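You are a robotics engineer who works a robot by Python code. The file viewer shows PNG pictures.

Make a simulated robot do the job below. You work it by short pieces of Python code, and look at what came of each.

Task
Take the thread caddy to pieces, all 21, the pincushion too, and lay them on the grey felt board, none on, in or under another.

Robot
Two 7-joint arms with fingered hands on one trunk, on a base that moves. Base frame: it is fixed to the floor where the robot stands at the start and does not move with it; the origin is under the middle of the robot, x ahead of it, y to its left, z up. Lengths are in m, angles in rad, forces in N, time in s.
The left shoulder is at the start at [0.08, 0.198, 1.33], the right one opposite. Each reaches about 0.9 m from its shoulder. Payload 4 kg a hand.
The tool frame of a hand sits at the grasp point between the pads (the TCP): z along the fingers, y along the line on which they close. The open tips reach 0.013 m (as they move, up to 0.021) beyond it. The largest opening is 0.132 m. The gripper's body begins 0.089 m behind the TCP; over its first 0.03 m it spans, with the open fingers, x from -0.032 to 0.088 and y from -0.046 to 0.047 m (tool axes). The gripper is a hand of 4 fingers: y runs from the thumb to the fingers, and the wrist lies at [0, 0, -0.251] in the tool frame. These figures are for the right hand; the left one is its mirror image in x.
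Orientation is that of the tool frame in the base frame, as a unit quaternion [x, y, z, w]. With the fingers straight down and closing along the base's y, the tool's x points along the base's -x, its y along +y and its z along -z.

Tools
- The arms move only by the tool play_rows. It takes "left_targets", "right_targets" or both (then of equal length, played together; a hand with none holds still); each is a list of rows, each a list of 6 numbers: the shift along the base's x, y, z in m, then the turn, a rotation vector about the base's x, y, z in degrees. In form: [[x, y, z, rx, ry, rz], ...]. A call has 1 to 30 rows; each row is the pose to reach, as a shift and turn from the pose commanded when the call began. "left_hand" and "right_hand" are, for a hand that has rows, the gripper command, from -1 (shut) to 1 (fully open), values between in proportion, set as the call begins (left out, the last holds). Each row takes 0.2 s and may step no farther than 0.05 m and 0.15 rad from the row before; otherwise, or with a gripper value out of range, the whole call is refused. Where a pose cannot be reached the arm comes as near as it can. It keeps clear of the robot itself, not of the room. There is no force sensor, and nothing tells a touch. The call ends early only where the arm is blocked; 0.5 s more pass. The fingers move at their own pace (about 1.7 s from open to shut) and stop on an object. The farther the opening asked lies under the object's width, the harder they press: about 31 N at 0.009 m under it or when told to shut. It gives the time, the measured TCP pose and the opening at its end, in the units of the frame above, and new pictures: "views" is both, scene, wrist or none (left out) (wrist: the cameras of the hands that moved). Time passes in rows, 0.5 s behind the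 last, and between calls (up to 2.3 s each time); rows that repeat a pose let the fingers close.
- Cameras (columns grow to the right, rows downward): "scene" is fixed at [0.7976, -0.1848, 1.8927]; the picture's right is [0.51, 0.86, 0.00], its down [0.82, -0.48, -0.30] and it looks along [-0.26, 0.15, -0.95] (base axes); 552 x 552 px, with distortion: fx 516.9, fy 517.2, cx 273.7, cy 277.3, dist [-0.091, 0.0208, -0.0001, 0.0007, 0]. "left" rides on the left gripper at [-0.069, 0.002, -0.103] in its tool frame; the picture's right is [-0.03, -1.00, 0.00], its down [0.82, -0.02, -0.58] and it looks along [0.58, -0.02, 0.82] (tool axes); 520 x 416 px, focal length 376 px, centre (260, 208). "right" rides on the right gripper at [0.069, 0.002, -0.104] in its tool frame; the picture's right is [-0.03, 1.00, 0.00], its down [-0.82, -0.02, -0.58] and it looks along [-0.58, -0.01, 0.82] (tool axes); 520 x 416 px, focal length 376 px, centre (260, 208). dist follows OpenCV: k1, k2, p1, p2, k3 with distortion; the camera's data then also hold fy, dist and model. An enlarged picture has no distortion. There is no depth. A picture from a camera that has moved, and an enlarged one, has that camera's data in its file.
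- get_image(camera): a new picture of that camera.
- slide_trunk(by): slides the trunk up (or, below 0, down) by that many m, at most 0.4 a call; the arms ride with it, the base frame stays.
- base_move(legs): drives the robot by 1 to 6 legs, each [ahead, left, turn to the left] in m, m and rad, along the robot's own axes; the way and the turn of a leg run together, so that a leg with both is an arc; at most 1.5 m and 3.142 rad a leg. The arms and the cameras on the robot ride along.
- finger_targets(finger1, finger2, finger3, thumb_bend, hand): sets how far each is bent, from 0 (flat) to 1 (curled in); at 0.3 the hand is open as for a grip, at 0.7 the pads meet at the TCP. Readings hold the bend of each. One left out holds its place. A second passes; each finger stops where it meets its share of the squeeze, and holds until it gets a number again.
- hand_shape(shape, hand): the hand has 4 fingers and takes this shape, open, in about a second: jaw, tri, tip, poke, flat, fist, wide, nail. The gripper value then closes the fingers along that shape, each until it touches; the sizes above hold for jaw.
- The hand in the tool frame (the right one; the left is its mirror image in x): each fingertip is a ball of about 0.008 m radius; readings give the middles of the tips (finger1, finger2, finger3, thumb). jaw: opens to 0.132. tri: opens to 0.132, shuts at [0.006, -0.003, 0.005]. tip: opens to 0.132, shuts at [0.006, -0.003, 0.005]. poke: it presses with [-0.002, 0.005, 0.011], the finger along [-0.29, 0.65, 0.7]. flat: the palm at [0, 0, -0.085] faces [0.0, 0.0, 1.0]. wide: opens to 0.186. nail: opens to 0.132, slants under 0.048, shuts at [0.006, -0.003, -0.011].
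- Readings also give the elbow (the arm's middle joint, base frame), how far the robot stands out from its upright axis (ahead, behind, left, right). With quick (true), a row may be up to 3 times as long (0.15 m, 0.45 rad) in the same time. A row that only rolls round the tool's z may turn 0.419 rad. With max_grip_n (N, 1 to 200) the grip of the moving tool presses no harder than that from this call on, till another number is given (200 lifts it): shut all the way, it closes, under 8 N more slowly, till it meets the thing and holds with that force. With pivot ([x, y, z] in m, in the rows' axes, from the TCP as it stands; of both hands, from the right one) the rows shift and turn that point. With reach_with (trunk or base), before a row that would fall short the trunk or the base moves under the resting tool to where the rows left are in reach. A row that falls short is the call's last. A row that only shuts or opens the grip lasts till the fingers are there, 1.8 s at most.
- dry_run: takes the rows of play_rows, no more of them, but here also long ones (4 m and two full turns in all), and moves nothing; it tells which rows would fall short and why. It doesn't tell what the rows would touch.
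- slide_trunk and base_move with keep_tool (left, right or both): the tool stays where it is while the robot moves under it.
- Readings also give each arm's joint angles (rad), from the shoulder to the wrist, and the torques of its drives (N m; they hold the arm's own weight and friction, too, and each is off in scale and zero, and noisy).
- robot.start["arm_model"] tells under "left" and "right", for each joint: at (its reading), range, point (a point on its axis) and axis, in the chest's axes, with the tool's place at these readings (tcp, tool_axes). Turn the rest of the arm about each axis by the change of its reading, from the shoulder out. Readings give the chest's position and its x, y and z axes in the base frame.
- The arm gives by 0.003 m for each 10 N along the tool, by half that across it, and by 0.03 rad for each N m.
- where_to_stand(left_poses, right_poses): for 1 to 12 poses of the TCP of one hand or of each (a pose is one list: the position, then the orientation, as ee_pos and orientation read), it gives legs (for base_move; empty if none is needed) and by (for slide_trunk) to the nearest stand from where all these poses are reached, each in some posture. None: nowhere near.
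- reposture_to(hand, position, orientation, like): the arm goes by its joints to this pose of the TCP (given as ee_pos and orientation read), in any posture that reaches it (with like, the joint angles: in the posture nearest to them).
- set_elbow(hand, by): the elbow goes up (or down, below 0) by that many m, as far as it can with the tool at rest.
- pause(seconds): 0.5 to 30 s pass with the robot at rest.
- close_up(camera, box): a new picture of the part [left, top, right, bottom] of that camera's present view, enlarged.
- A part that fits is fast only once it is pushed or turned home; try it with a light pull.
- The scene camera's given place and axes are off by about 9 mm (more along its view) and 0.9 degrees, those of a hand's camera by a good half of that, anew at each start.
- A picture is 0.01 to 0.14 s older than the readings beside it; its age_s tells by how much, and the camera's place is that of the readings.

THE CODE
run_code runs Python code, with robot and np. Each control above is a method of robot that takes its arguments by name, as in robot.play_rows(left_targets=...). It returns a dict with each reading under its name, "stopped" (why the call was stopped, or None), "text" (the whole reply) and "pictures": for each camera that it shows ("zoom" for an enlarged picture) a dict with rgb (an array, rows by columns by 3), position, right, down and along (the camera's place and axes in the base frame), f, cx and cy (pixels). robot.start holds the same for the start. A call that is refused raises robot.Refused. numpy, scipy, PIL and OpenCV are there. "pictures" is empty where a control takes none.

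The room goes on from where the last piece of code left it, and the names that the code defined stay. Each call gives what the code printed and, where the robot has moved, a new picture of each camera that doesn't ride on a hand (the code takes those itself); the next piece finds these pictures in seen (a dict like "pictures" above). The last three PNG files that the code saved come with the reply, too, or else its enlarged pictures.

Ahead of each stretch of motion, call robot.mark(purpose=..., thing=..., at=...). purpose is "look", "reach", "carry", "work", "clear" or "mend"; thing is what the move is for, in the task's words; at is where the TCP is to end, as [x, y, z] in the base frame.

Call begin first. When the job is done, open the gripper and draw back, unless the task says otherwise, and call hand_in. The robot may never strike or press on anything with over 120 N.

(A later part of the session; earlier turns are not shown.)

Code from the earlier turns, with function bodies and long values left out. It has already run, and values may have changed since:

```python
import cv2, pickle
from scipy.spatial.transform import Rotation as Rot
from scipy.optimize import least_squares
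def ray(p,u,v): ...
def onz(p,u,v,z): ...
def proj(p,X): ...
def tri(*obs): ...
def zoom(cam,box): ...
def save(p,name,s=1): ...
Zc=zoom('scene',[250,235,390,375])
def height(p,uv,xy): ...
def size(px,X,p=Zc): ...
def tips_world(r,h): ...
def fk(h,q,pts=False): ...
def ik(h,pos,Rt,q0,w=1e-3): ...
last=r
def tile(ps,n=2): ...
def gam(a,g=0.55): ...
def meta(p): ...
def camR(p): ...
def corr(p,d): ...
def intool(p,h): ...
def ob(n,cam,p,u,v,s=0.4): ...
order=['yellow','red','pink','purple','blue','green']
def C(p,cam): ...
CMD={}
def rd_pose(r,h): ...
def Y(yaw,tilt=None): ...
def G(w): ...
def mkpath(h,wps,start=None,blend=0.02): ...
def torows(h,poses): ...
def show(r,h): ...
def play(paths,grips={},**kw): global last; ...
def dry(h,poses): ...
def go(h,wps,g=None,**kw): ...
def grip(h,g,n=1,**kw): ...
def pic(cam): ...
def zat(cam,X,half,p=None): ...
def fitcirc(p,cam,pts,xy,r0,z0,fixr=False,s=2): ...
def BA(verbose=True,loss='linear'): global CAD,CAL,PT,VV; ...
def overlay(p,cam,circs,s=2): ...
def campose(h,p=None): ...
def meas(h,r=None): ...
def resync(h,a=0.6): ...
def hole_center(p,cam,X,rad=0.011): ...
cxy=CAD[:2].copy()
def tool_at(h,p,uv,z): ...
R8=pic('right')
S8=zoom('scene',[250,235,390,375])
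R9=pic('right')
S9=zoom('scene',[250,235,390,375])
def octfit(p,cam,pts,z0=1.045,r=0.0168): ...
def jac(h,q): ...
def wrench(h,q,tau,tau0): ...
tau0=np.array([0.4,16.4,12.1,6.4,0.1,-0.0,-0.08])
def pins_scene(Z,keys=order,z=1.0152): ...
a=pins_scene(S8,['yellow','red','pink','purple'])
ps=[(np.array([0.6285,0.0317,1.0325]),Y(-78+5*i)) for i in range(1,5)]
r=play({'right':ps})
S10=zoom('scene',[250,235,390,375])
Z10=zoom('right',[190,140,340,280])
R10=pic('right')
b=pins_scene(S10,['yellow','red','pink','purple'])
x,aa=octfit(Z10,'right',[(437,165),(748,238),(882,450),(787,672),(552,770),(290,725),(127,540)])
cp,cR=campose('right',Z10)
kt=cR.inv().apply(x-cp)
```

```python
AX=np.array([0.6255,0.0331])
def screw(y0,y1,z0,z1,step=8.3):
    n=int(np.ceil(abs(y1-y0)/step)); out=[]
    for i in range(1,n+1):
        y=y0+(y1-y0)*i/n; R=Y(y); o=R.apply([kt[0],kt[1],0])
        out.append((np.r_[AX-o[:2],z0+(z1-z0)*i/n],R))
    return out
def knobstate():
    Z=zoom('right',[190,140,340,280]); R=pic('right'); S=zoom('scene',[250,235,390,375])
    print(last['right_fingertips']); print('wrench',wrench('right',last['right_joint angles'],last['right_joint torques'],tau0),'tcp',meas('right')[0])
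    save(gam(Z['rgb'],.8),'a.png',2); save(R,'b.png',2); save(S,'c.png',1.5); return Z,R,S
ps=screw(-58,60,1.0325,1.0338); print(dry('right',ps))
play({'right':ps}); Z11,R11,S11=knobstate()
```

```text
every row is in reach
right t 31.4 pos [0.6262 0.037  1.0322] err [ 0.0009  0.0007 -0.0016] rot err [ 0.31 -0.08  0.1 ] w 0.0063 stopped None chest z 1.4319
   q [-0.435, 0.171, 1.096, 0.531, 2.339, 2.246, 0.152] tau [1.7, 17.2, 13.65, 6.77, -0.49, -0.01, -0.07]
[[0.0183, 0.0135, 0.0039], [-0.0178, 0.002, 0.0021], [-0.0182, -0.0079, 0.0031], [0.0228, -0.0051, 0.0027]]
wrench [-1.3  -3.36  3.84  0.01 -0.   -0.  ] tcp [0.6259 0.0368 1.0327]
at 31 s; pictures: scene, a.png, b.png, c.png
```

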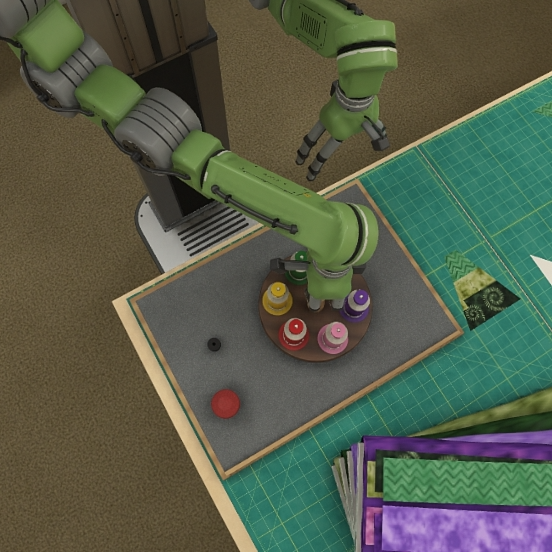

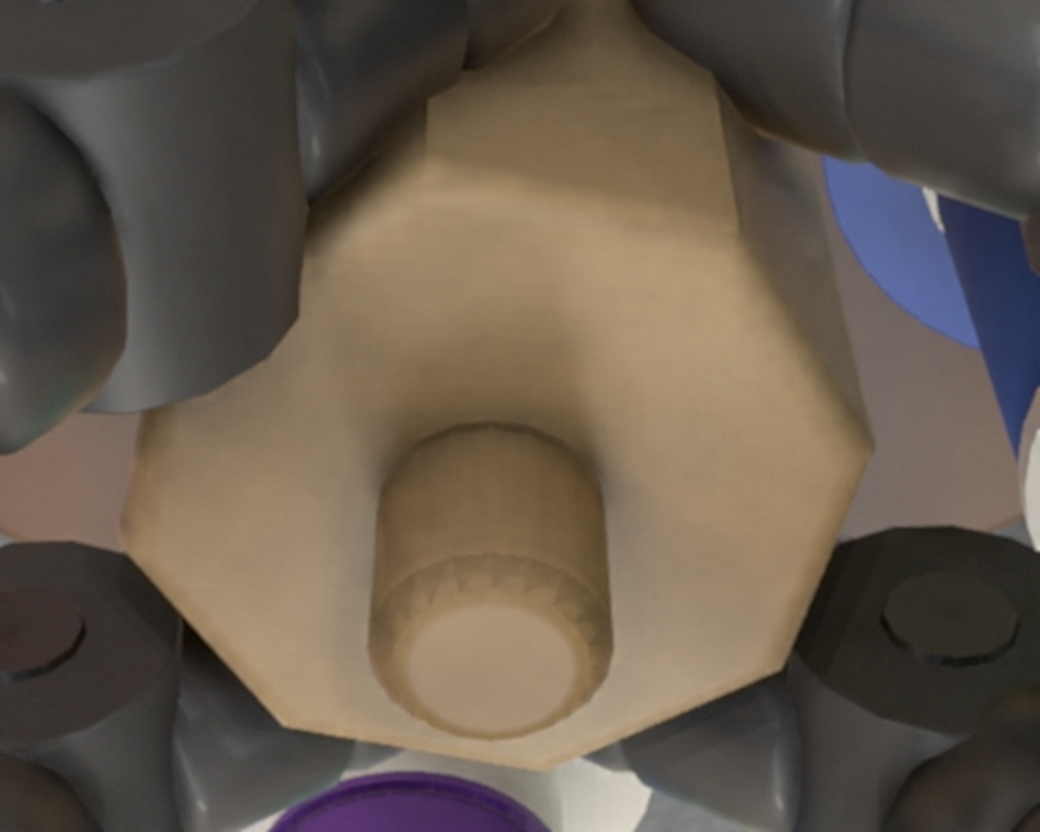

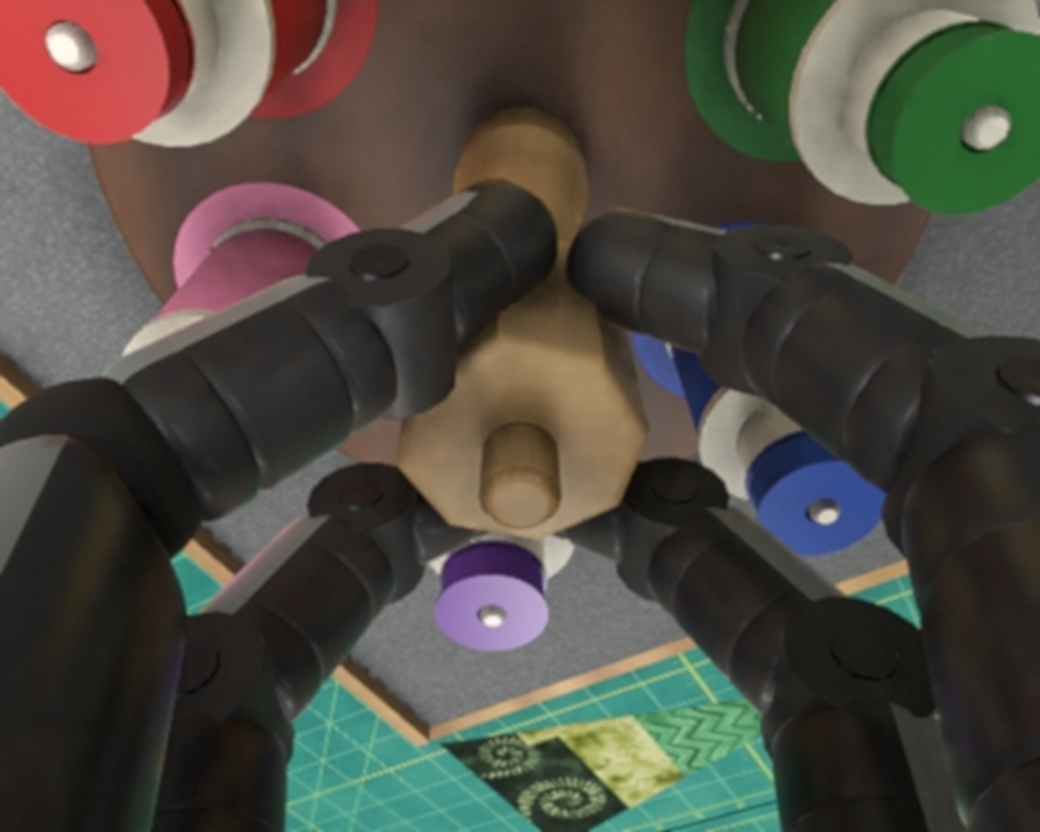

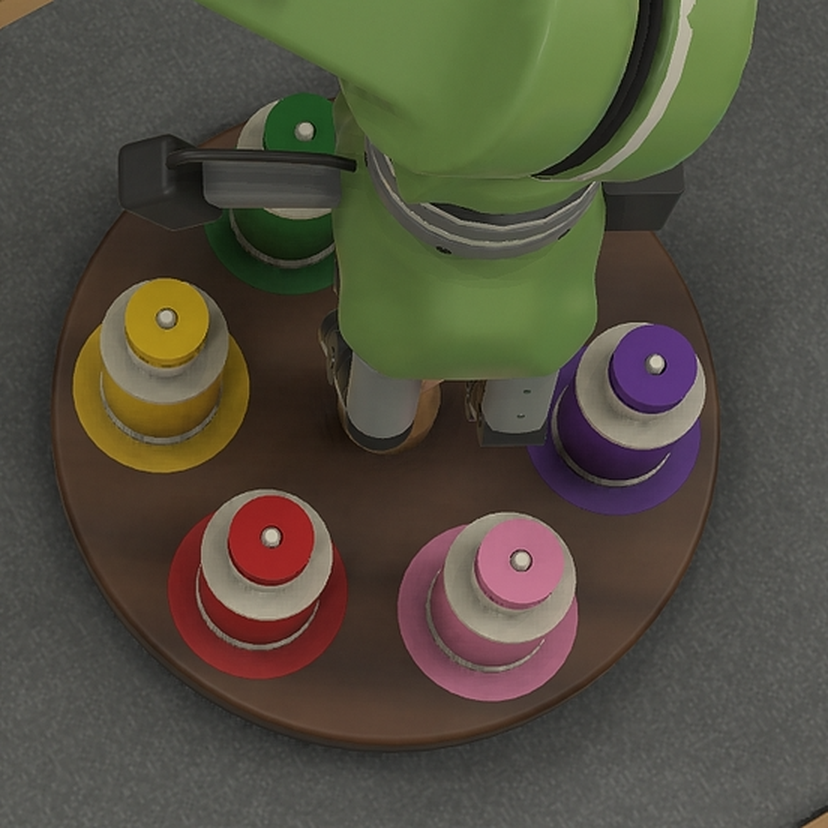

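```python
AX=np.array([0.6257,0.0335])
ps=screw(60,225,1.0338,1.0352); print(len(ps),dry('right',ps))
if 'every row' in dry('right',ps):
    play({'right':ps}); Z12,R12,S12=knobstate(); print(last['text'])
```

```text
20 every row is in reach
right t 35.8 pos [0.6259 0.0308 1.0329] err [ 0.0009  0.0004 -0.0023] rot err [-0.51  0.04 -0.08] w 0.0063 stopped None chest z 1.4263
   q [-0.428, 0.157, 1.302, 0.255, 2.403, 2.126, -2.662] tau [-0.51, 18.35, 15.54, 7.79, 0.8, 0.3, -0.14]
[[0.0183, 0.0135, 0.0039], [-0.0178, 0.002, 0.0021], [-0.0182, -0.0079, 0.0031], [0.0228, -0.0051, 0.0027]]
wrench [-1.2   1.95  5.42  0.11 -0.03  0.07] tcp [0.6252 0.0307 1.0326]
t: 35.8
left_ee_pos: [0.4342, 0.1939, 1.0867]
left_orientation: [0.0, 1.0, -0.001, -0.002]
left_width: 0.1318
left_shape: jaw
left_bend: [0.3, 0.3, 0.3, 0.3]
left_fingertips: [[-0.0178, 0.0739, 0.0054], [0.0187, 0.074, 0.0055], [0.0173, -0.0743, 0.005], [-0.0186, -0.0749, 0.0045]]
left_joint angles: [-0.089, -1.058, 1.676, 1.438, 1.869, 2.838, -2.754]
left_joint torques: [0.05, 3.7, 10.94, 5.73, 0.03, -0.01, 0.03]
left_elbow: [0.1465, 0.2169, 1.2307]
right_ee_pos: [0.6259, 0.0308, 1.0329]
right_orientation: [0.924, 0.382, -0.002, 0.004]
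right_width: 0.0063
right_shape: jaw
right_bend: [0.68, 0.73, 0.71, 0.7]
right_fingertips: [[0.0183, 0.0135, 0.0039], [-0.0178, 0.002, 0.0021], [-0.0182, -0.0079, 0.0031], [0.0228, -0.0051, 0.0027]]
right_joint angles: [-0.428, 0.157, 1.302, 0.255, 2.403, 2.126, -2.662]
right_joint torques: [-0.51, 18.35, 15.54, 7.79, 0.8, 0.3, -0.14]
right_elbow: [0.3429, -0.0927, 1.2783]
right joints allow a turn about the tool's z of: [6.109, -0.349]
trunk travel left (down, up): [-0.839, 0.001]
robot x, y, heading: [0.0839, 0.0192, 0.0]
stands out: [0.618, 0.275, 0.275, 0.287]
chest position: [0.0891, 0.0212, 1.4263]
chest axes: [[1.0, 0.0, -0.0027], [0.0, 1.0, -0.0005], [0.0027, 0.0005, 1.0]]
at 36 s; pictures: scene, a.png, b.png, c.png
```

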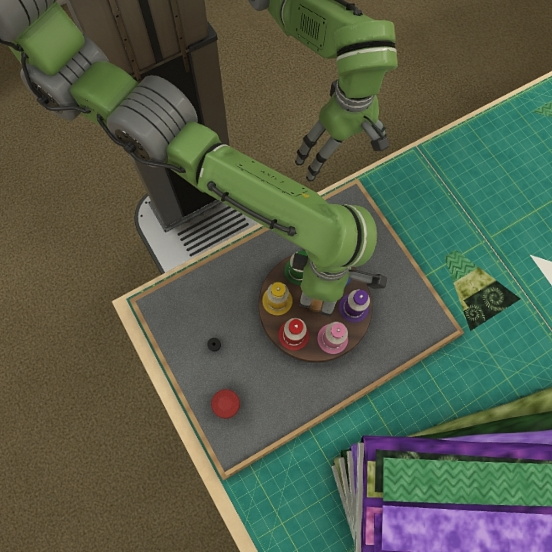

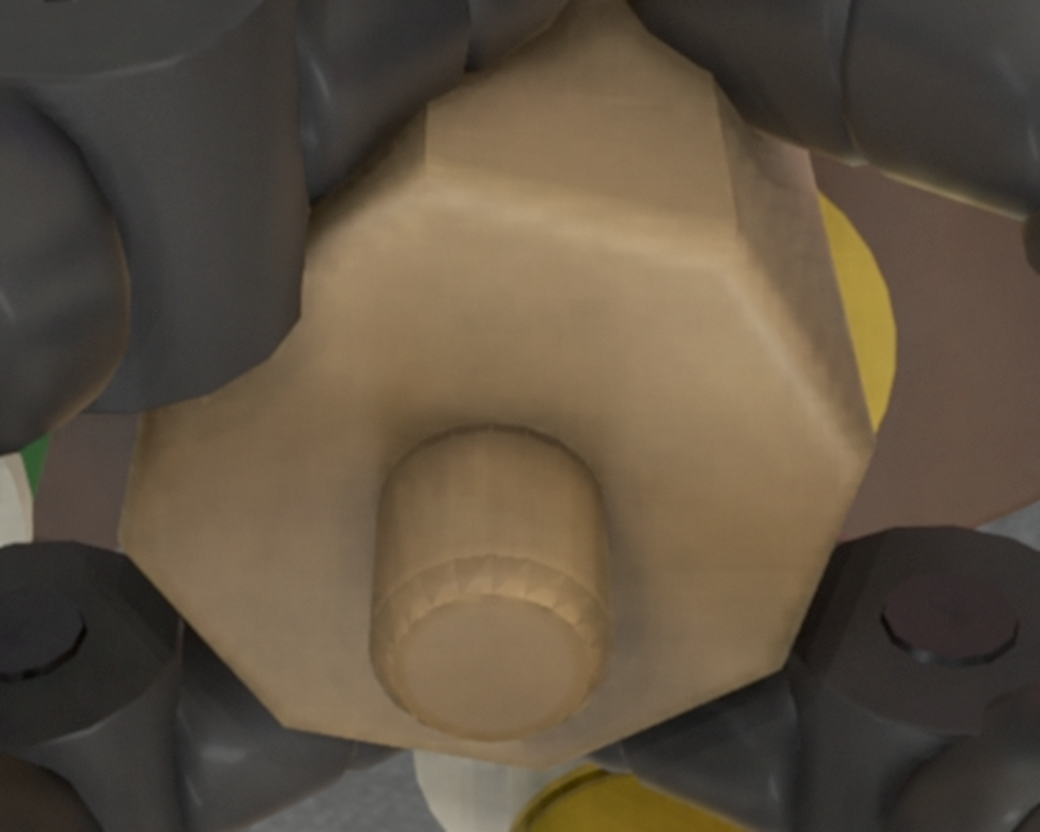

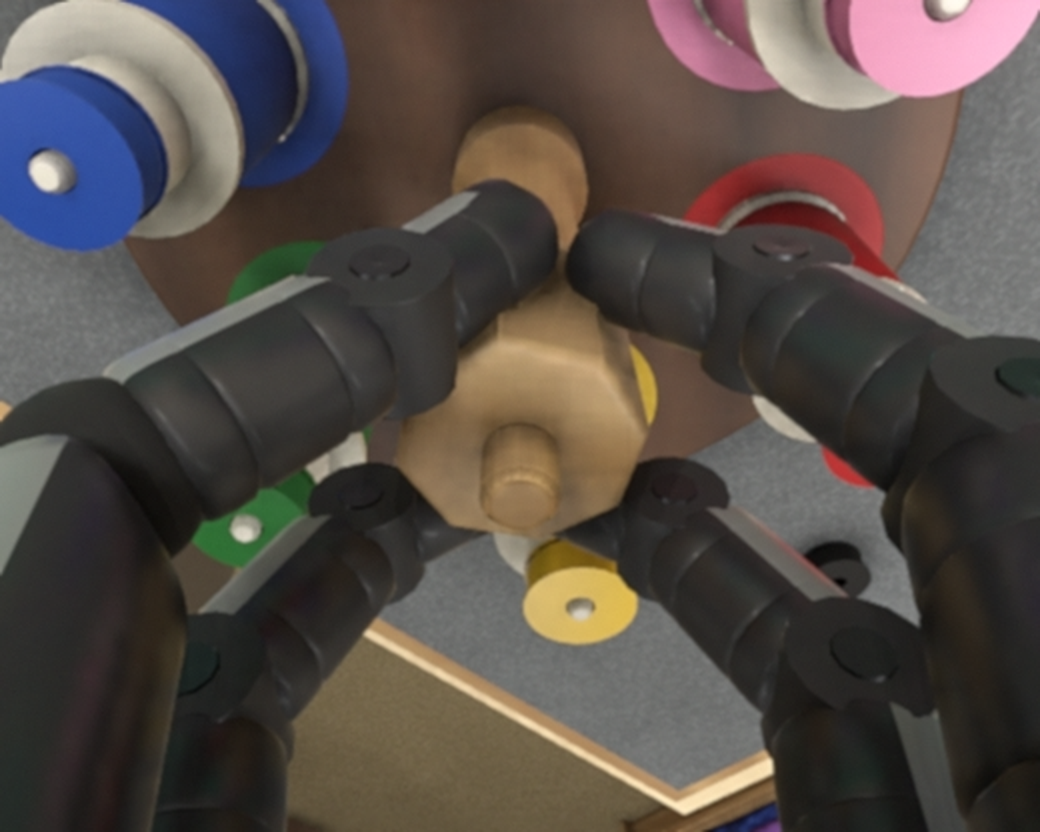

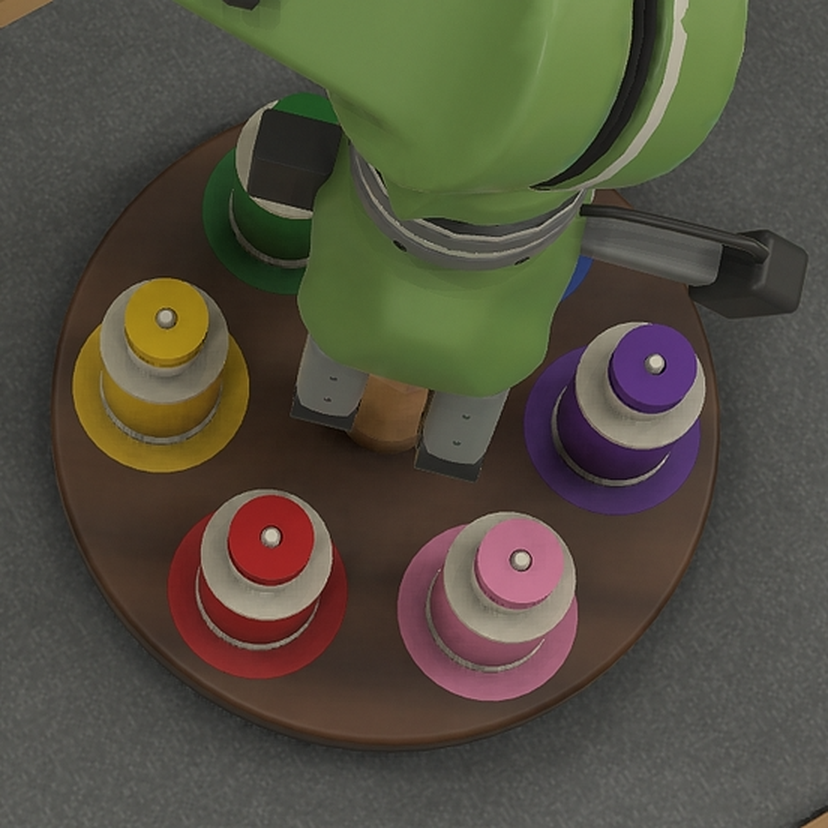

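```python
def crop(p,box,s): return cv2.resize(p['rgb'][box[1]:box[3],box[0]:box[2]],None,fx=s,fy=s,interpolation=cv2.INTER_CUBIC)
ims=[crop(p,[215,45,305,125],5) for p in (R8,R10,R11,R12)]
ims=[np.clip((im.astype(float)-40)*2.0,0,255).astype(np.uint8) for im in ims]
save(tile(ims),'a.png')
ims=[np.clip((crop(p,[210,215,310,315],5).astype(float)-15)*2.2,0,255).astype(np.uint8) for p in (Zc,S10,S11,S12)]
save(tile(ims),'b.png')
# camera height over the pins
def pin_px(p,cam,X):
    pc=C(p,cam); u,v=proj(pc,X)
    if not(8<u<512 and 8<v<408): return None
    c,_=hole_center(p,cam,X); return c
def hexpts(c,r,ph,z): return {k:np.r_[c+r*np.array([np.cos(ph+i*np.pi/3),np.sin(ph+i*np.pi/3)]),z] for i,k in enumerate(order)}
H=hexpts(np.array([0.6254,0.033]),0.074,CAD[3]+np.radians(1.2),1.0152)
for p,ks in ((R8,['yellow','pink']),(R9,['green','red']),(R10,['green','purple','pink','red']),(R11,['red','green','blue','purple']),(R12,['blue','green','yellow'])):
    uv={k:pin_px(p,'right',H[k]) for k in ks}; pc=C(p,'right')
    def f(x):
        Hh=hexpts(x[:2],0.074,x[2],x[3]); return np.concatenate([proj(pc,Hh[k])-uv[k] for k in ks])
    s=least_squares(f,[0.625,0.033,CAD[3],1.015],x_scale=.01); print(s.x,'tcp over pins',(campose('right',p)[0][2]-s.x[3]).round(4),np.abs(s.fun).max().round(2))
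Z12b=zoom('right',[215,40,305,112]); save(gam(Z12b['rgb'],.7),'c.png',1.5)
```

```text
[ 0.6264  0.032  -2.2151  1.0146] tcp over pins 0.0183 0.0
[ 0.6267  0.0329 -2.2063  1.0152] tcp over pins 0.0166 0.0
[ 0.6251  0.0338 -2.2026  1.0144] tcp over pins 0.0167 0.52
[ 0.6264  0.0331 -2.2045  1.0162] tcp over pins 0.017 0.45
[ 0.6252  0.0342 -2.2026  1.0151] tcp over pins 0.0173 0.45
at 36 s; pictures: a.png, b.png, c.png
```

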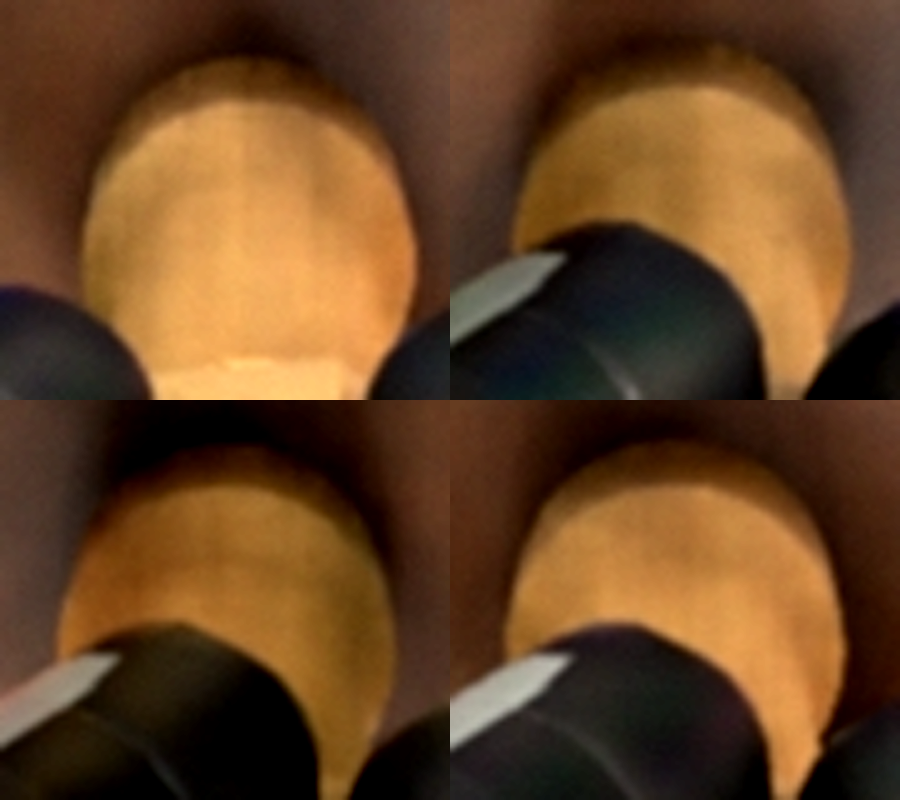

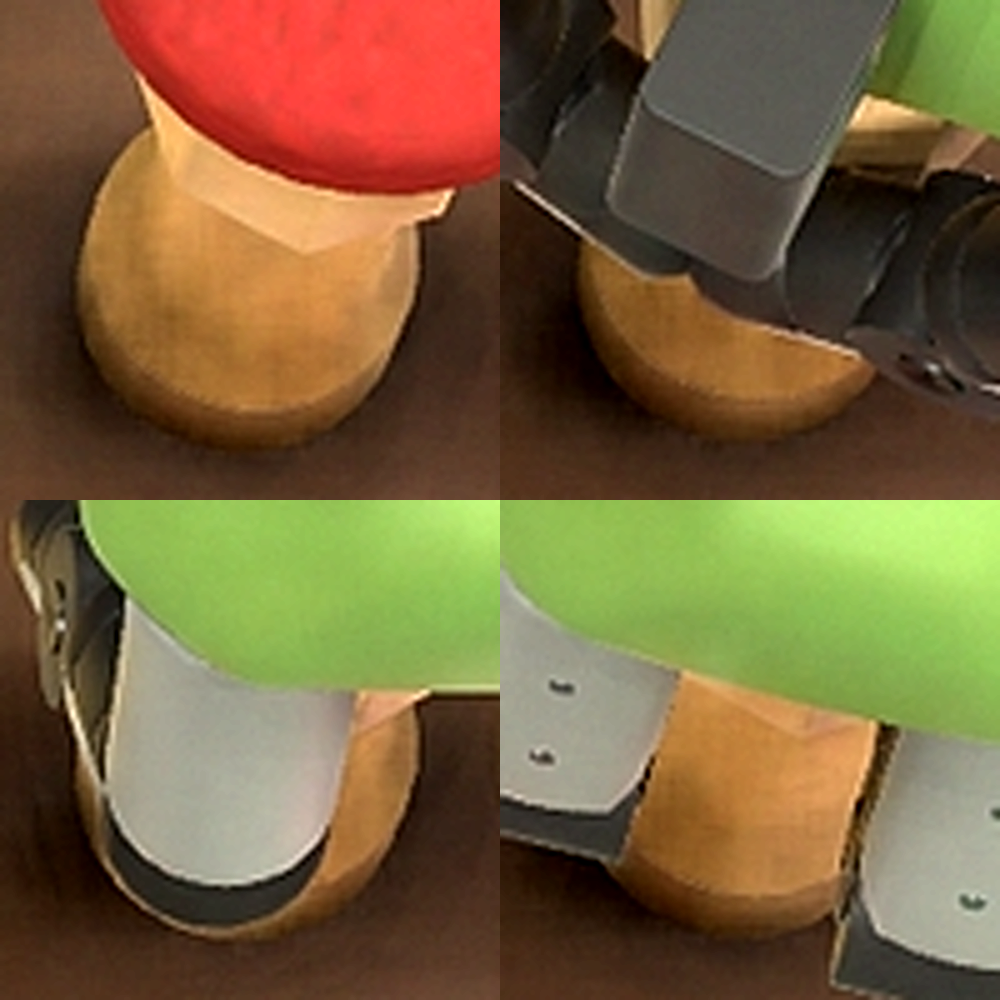

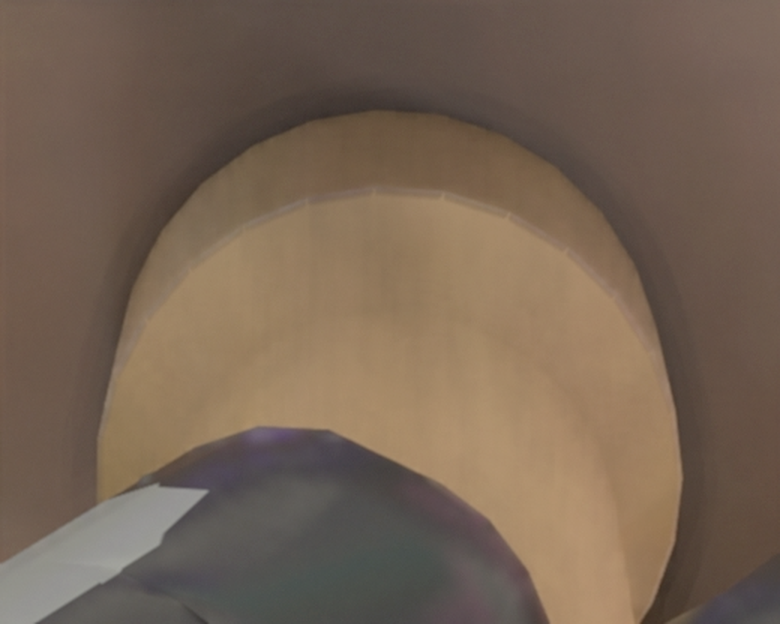

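```python
AX=np.array([0.6256,0.0335])
def roll(p,y0,y1,step=22):
    n=int(np.ceil(abs(y1-y0)/step))+1
    s=np.r_[0.5,np.ones(n-2),0.5]; s=np.cumsum(s)/s.sum()
    return [(np.array(p,float),Y(y0+(y1-y0)*a)) for a in s]
def torows(h,poses):
    p0,R0_=CMD[h]
    return [[round(float(v),5) for v in np.r_[p-p0,(R*R0_.inv()).as_rotvec(degrees=True)]] for p,R in poses]
pz=np.r_[AX,1.0345]
r=play({'right':[(CMD['right'][0]*[1,1,0]+[0,0,1.0335],Y(225))]*3+[(pz,Y(225))]},{'right':G(0.042)})
print(r['right_fingertips'])
ps=roll(pz,225,-106); print(len(ps),dry('right',ps))
Z13=zoom('right',[190,110,340,280]); save(Z13,'a.png',2)
```

```text
right t 37.0 pos [0.6269 0.0348 1.0354] err [0.0013 0.0013 0.0009] rot err [-0.04  0.11 -0.08] w 0.044 stopped None chest z 1.4268
   q [-0.429, 0.168, 1.292, 0.257, 2.412, 2.122, -2.655] tau [0.98, 15.92, 12.61, 6.21, 0.15, -0.01, -0.1]
[[0.0182, 0.0285, 0.0046], [-0.0174, 0.0295, 0.0047], [-0.0182, -0.03, 0.0053], [0.0182, -0.0297, 0.0048]]
17 right hand would fall short: row 10, 11, 12, 13, 14, 15, 16, 17 (row 10: joint 4, 7 at its end (1 is at the shoulder); short by 0.001 m and 2.426 rad; another posture of the arm reaches the last pose; with reach_with the robot looks for a place from which the rows are in reach)
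at 37 s; pictures: scene, a.png
```

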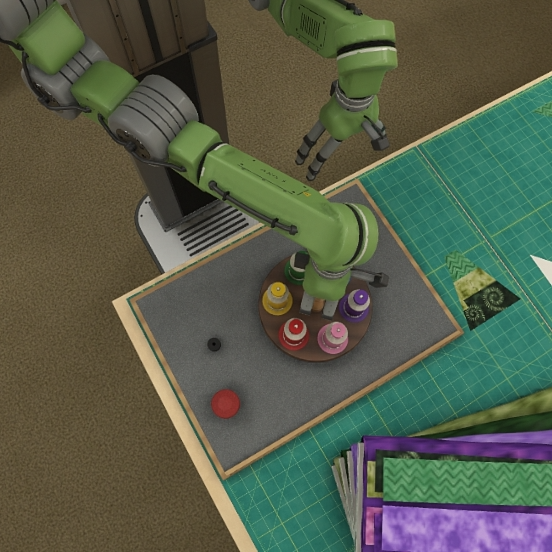

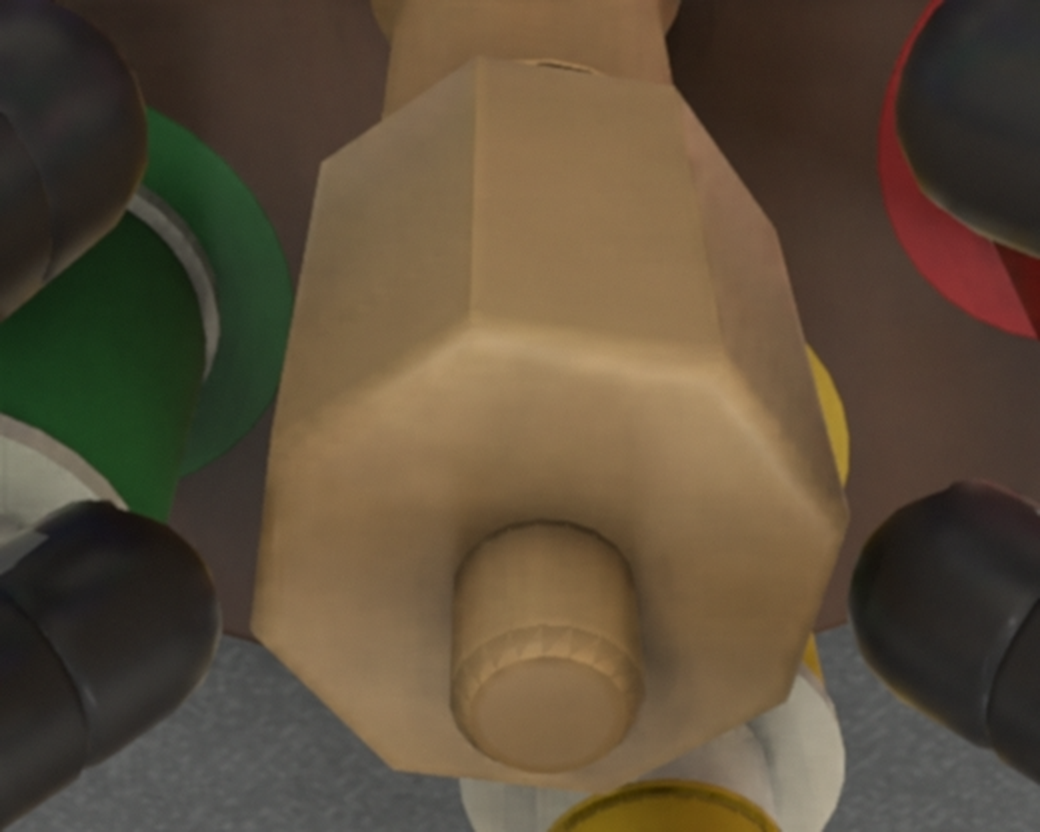

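```python
def torows(h,poses):
    p0,R0_=CMD[h]; out=[]; prev=np.zeros(3)
    for p,R in poses:
        v=(R*R0_.inv()).as_rotvec(degrees=True); n=np.linalg.norm(v)
        if n>1e-6:
            v=min([v,v*(n-360)/n,v*(n+360)/n],key=lambda c:np.linalg.norm(c-prev))
        prev=v; out.append([round(float(a),5) for a in np.r_[p-p0,v]])
    return out
x,aa=octfit(Z13,'right',[(472,322),(718,352),(850,518),(787,702),(597,787),(393,768),(252,632),(272,440)]); print(x,aa)
cp,cR=campose('right',Z13); print('offset',x-cp)
y0=np.mean(aa)+22.5-135; print(y0)
ps=roll(pz,225,y0); print(len(ps),dry('right',ps))
```

```text
[0.6261 0.034  1.0472] [11.5 12.4 12.2 10.5 10.5 12.3 12.3 11.1]
offset [ 0.0002 -0.0004  0.0135]
-100.9
16 every row is in reach
at 37 s; pictures: scene
```

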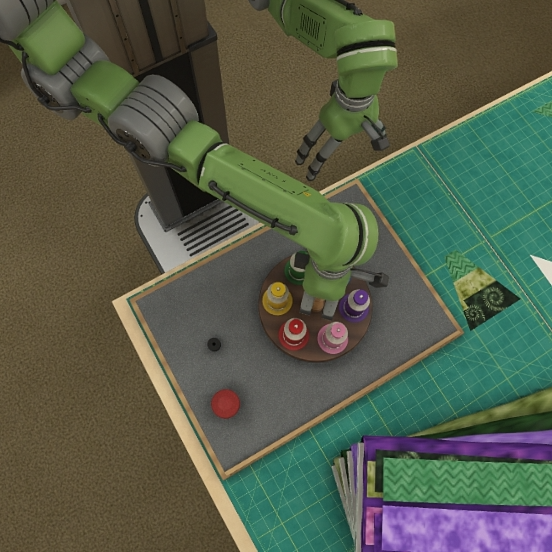

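```python
play({'right':ps})
tau0=np.array(last['right_joint torques']); Z14=zoom('right',[190,110,340,280]); save(Z14,'a.png',1.5)
r=grip('right',-1,1,max_grip_n=12); print(r['right_fingertips'])
print('wrench',wrench('right',last['right_joint angles'],last['right_joint torques'],tau0))
R14=pic('right'); save(R14,'b.png',1.5)
```

```text
right t 40.6 pos [0.6265 0.0328 1.0345] err [ 0.0009 -0.0007  0.    ] rot err [ 0.23 -0.1  -0.38] w 0.0429 stopped None chest z 1.4273
   q [-0.428, 0.426, 0.375, 1.227, 1.963, 2.735, 2.585] tau [1.31, 17.52, 11.28, 5.78, 0.02, 0.08, -0.06]
right t 42.3 pos [0.6267 0.0327 1.0346] err [ 0.0011 -0.0008  0.0001] rot err [ 0.09  0.07 -0.06] w 0.0125 stopped None chest z 1.4273
   q [-0.428, 0.428, 0.377, 1.223, 1.963, 2.737, 2.58] tau [0.66, 17.1, 11.16, 6.22, 0.35, 0.33, -0.06]
[[0.018, 0.0141, 0.0053], [-0.0178, 0.0132, 0.0048], [-0.0182, -0.0136, 0.0053], [0.0188, -0.0144, 0.0047]]
wrench [-0.92  1.01  0.01  0.04 -0.06  0.01]
at 42 s; pictures: scene, a.png, b.png
```

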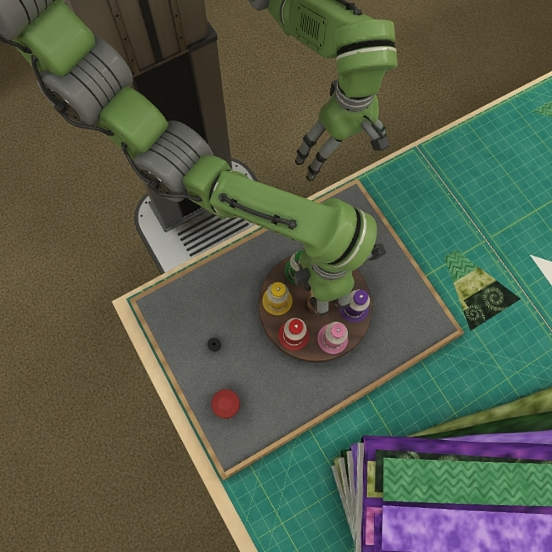

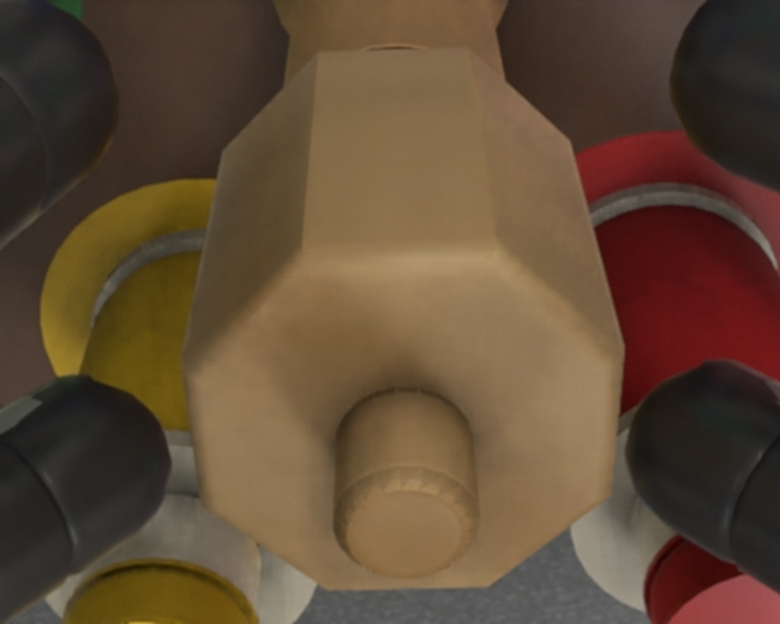

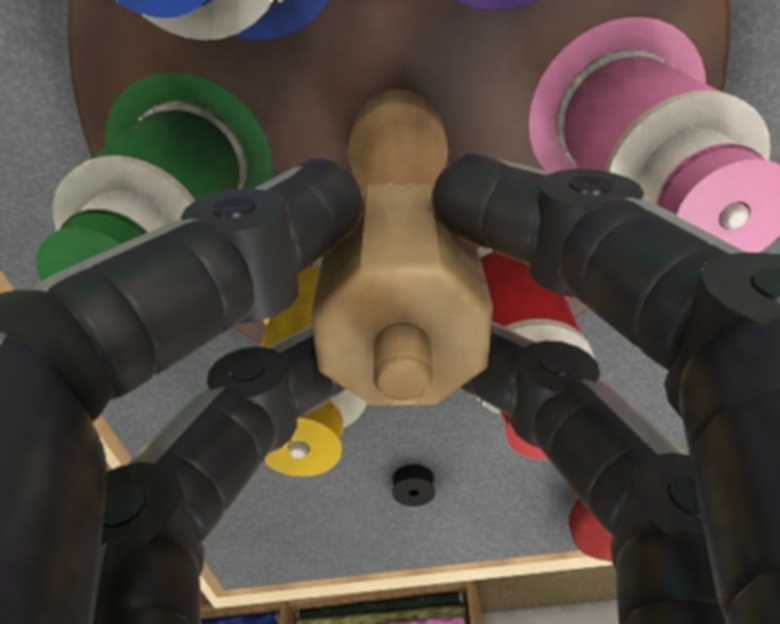

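```python
def unscrew(p,y0,y1,dz,step=16):
    ps=roll(p,y0,y1,step); n=len(ps)
    return [(q+[0,0,dz*(i+1)/n],R) for i,(q,R) in enumerate(ps)]
ps=unscrew(pz,y0,225,0.0022); print(len(ps),dry('right',ps))
try: play({'right':ps})
except robot.Refused as e:
    print('refused',e)
    ps=[(pz+[0,0,0.0018],Y(y0))]+roll(pz+[0,0,0.0018],y0,225,16); play({'right':ps})
Z15,R15,S15=knobstate()
def overpins(p,ks):
    uv={k:pin_px(p,'right',H[k]) for k in ks}; pc=C(p,'right')
    def f(x):
        Hh=hexpts(x[:2],0.074,x[2],x[3]); return np.concatenate([proj(pc,Hh[k])-uv[k] for k in ks])
    s=least_squares(f,[0.625,0.033,CAD[3],1.015],x_scale=.01); print(s.x,'tcp over pins',(campose('right',p)[0][2]-s.x[3]).round(4),np.abs(s.fun).max().round(2))
overpins(R14,['yellow','pink']); overpins(R15,['blue','yellow'])
```

```text
22 every row is in reach
right t 47.2 pos [0.6275 0.0331 1.036 ] err [ 0.0019 -0.0004 -0.0007] rot err [-0.   -0.    0.18] w 0.0107 stopped None chest z 1.4332
   q [-0.429, 0.157, 1.269, 0.293, 2.41, 2.128, -2.663] tau [-0.9, 17.86, 14.61, 7.43, 0.7, 0.61, -0.09]
[[0.0182, 0.0114, 0.0054], [-0.0176, 0.011, 0.0056], [-0.0174, -0.0128, 0.0047], [0.0192, -0.0118, 0.0038]]
wrench [-3.15  2.16  5.29 -0.06 -0.2   0.06] tcp [0.6268 0.033  1.0364]
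[ 0.6246  0.0337 -2.2039  1.0146] tcp over pins 0.0189 0.0
[ 0.6258  0.0339 -2.2044  1.0171] tcp over pins 0.0198 0.0
at 47 s; pictures: scene, a.png, b.png, c.png
```

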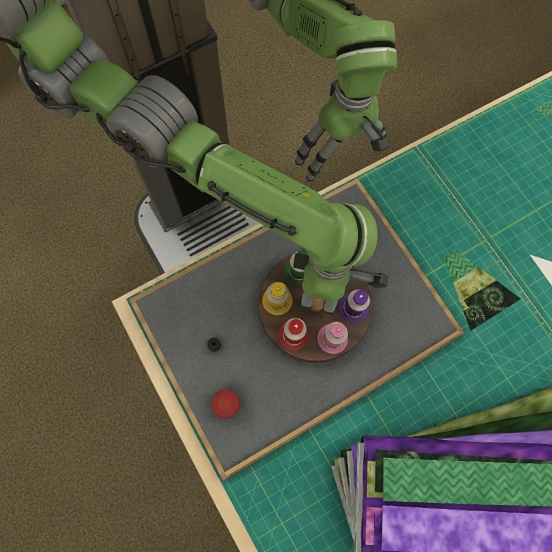

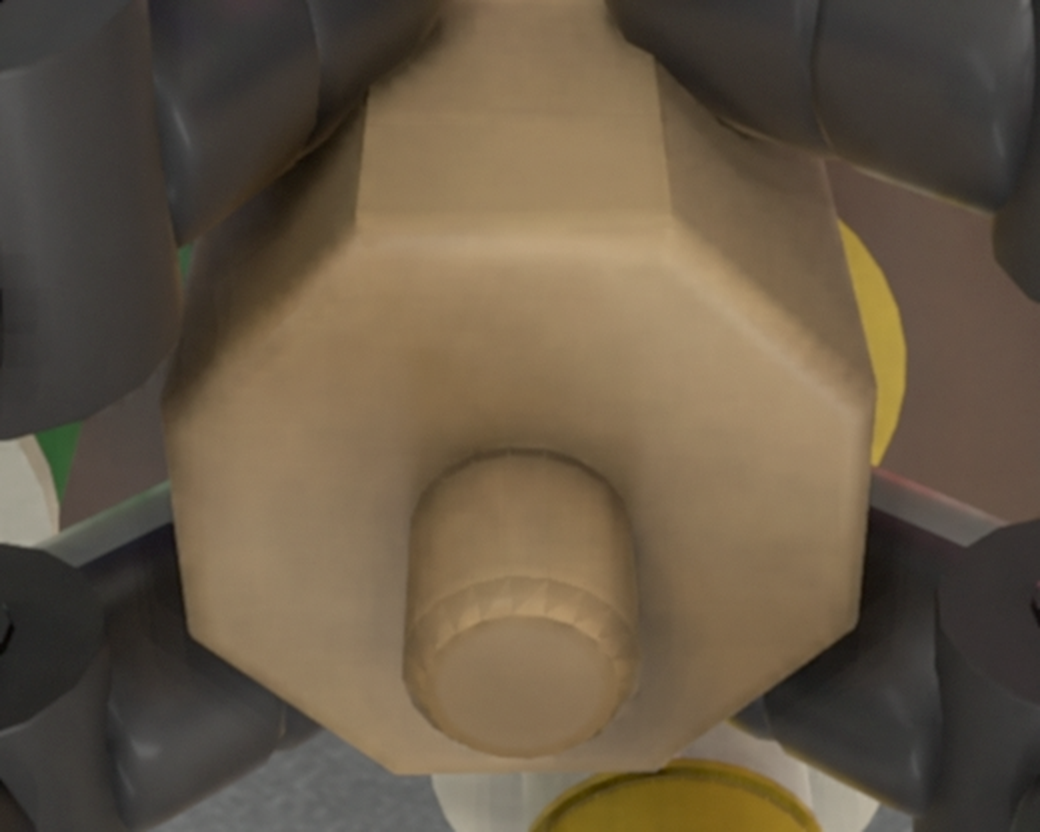

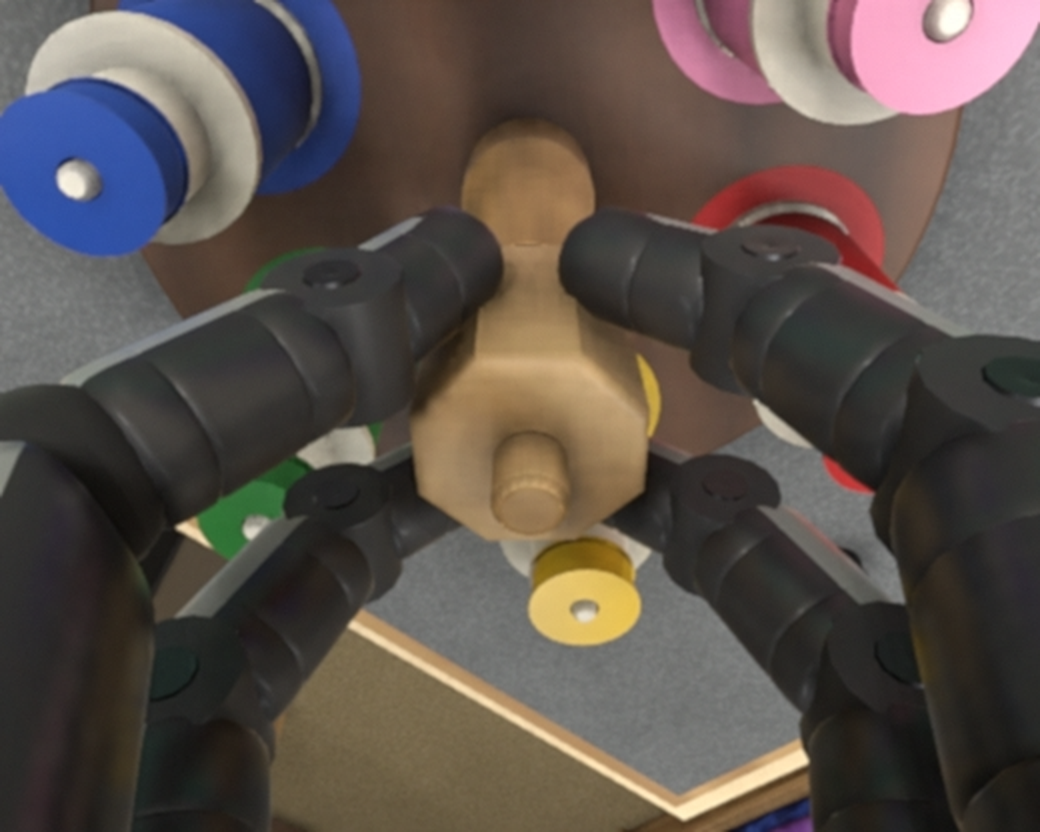

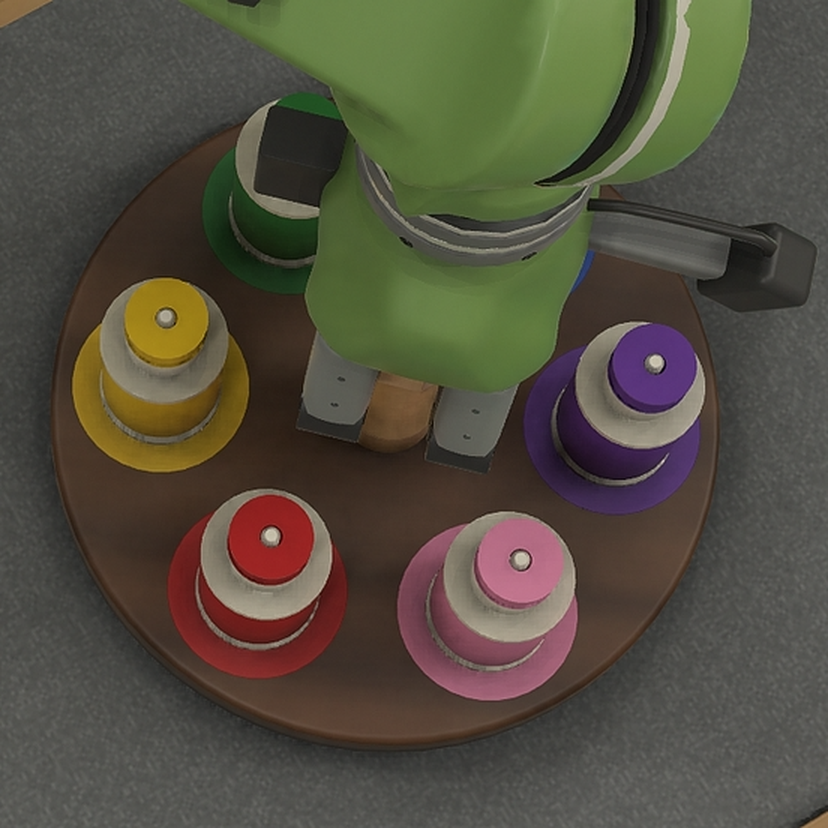

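```python
TAU225=np.array([0.7,16.0,12.6,6.25,0.12,0.0,-0.09])
def cycle(z0,dz=0.0025):
    global tau0
    pz=np.r_[0.6250,0.0335,z0]
    play({'right':[(pz,Y(225))]*3},{'right':G(0.042)})
    print('   free tau',last['right_joint torques'])
    play({'right':roll(pz,225,-90)})
    r=grip('right',-1,1,max_grip_n=12); print(r['right_fingertips'])
    Ra=pic('right')
    play({'right':unscrew(pz,-90,225,dz,18)})
    tau0=TAU225
    Z,R,S=knobstate(); overpins(R,['blue','yellow'])
    return Ra,Z,R,S
Ra16,Z16,R16,S16=cycle(1.0357)
```

```text
right t 48.3 pos [0.6263 0.0333 1.0365] err [ 0.0013 -0.0002  0.0008] rot err [ 0.15 -0.06 -0.18] w 0.0401 stopped None chest z 1.4336
   q [-0.429, 0.159, 1.269, 0.295, 2.409, 2.131, -2.66] tau [0.7, 16.24, 12.18, 6.42, 0.13, -0.01, -0.03]
   free tau [0.7, 16.24, 12.18, 6.42, 0.13, -0.01, -0.03]
right t 52.0 pos [0.6254 0.0331 1.0368] err [ 0.0004 -0.0004  0.0011] rot err [-0.16  0.32 -0.49] w 0.0436 stopped None chest z 1.4335
   q [-0.428, 0.435, 0.361, 1.223, 1.972, 2.728, 2.407] tau [0.63, 16.9, 11.77, 6.04, 0.02, 0.11, -0.05]
right t 53.7 pos [0.6257 0.0337 1.0348] err [ 0.0007  0.0002 -0.0009] rot err [ 0.08  0.41 -0.32] w 0.0108 stopped None chest z 1.4335
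   q [-0.428, 0.433, 0.361, 1.223, 1.972, 2.726, 2.403] tau [0.72, 18.01, 12.06, 6.87, 0.18, -0.03, 0.02]
[[0.0188, 0.0141, 0.005], [-0.0178, 0.0129, 0.0043], [-0.0183, -0.0112, 0.004], [0.0192, -0.0119, 0.0052]]
right t 58.0 pos [0.6254 0.0331 1.0369] err [ 0.0004 -0.0004 -0.0013] rot err [-0.09  0.21 -0.33] w 0.0097 stopped None chest z 1.4329
   q [-0.431, 0.161, 1.276, 0.283, 2.405, 2.133, -2.656] tau [0.47, 18.27, 15.01, 7.86, 0.13, 0.08, -0.11]
[[0.0175, 0.0126, 0.005], [-0.0182, 0.012, 0.0046], [-0.018, -0.0102, 0.0048], [0.0187, -0.0108, 0.0055]]
wrench [-0.6  -0.07  5.23 -0.02 -0.03  0.02] tcp [0.6249 0.0333 1.0373]
[ 0.625   0.0339 -2.2049  1.0167] tcp over pins 0.021 0.0
at 58 s; pictures: scene, a.png, b.png, c.png
```

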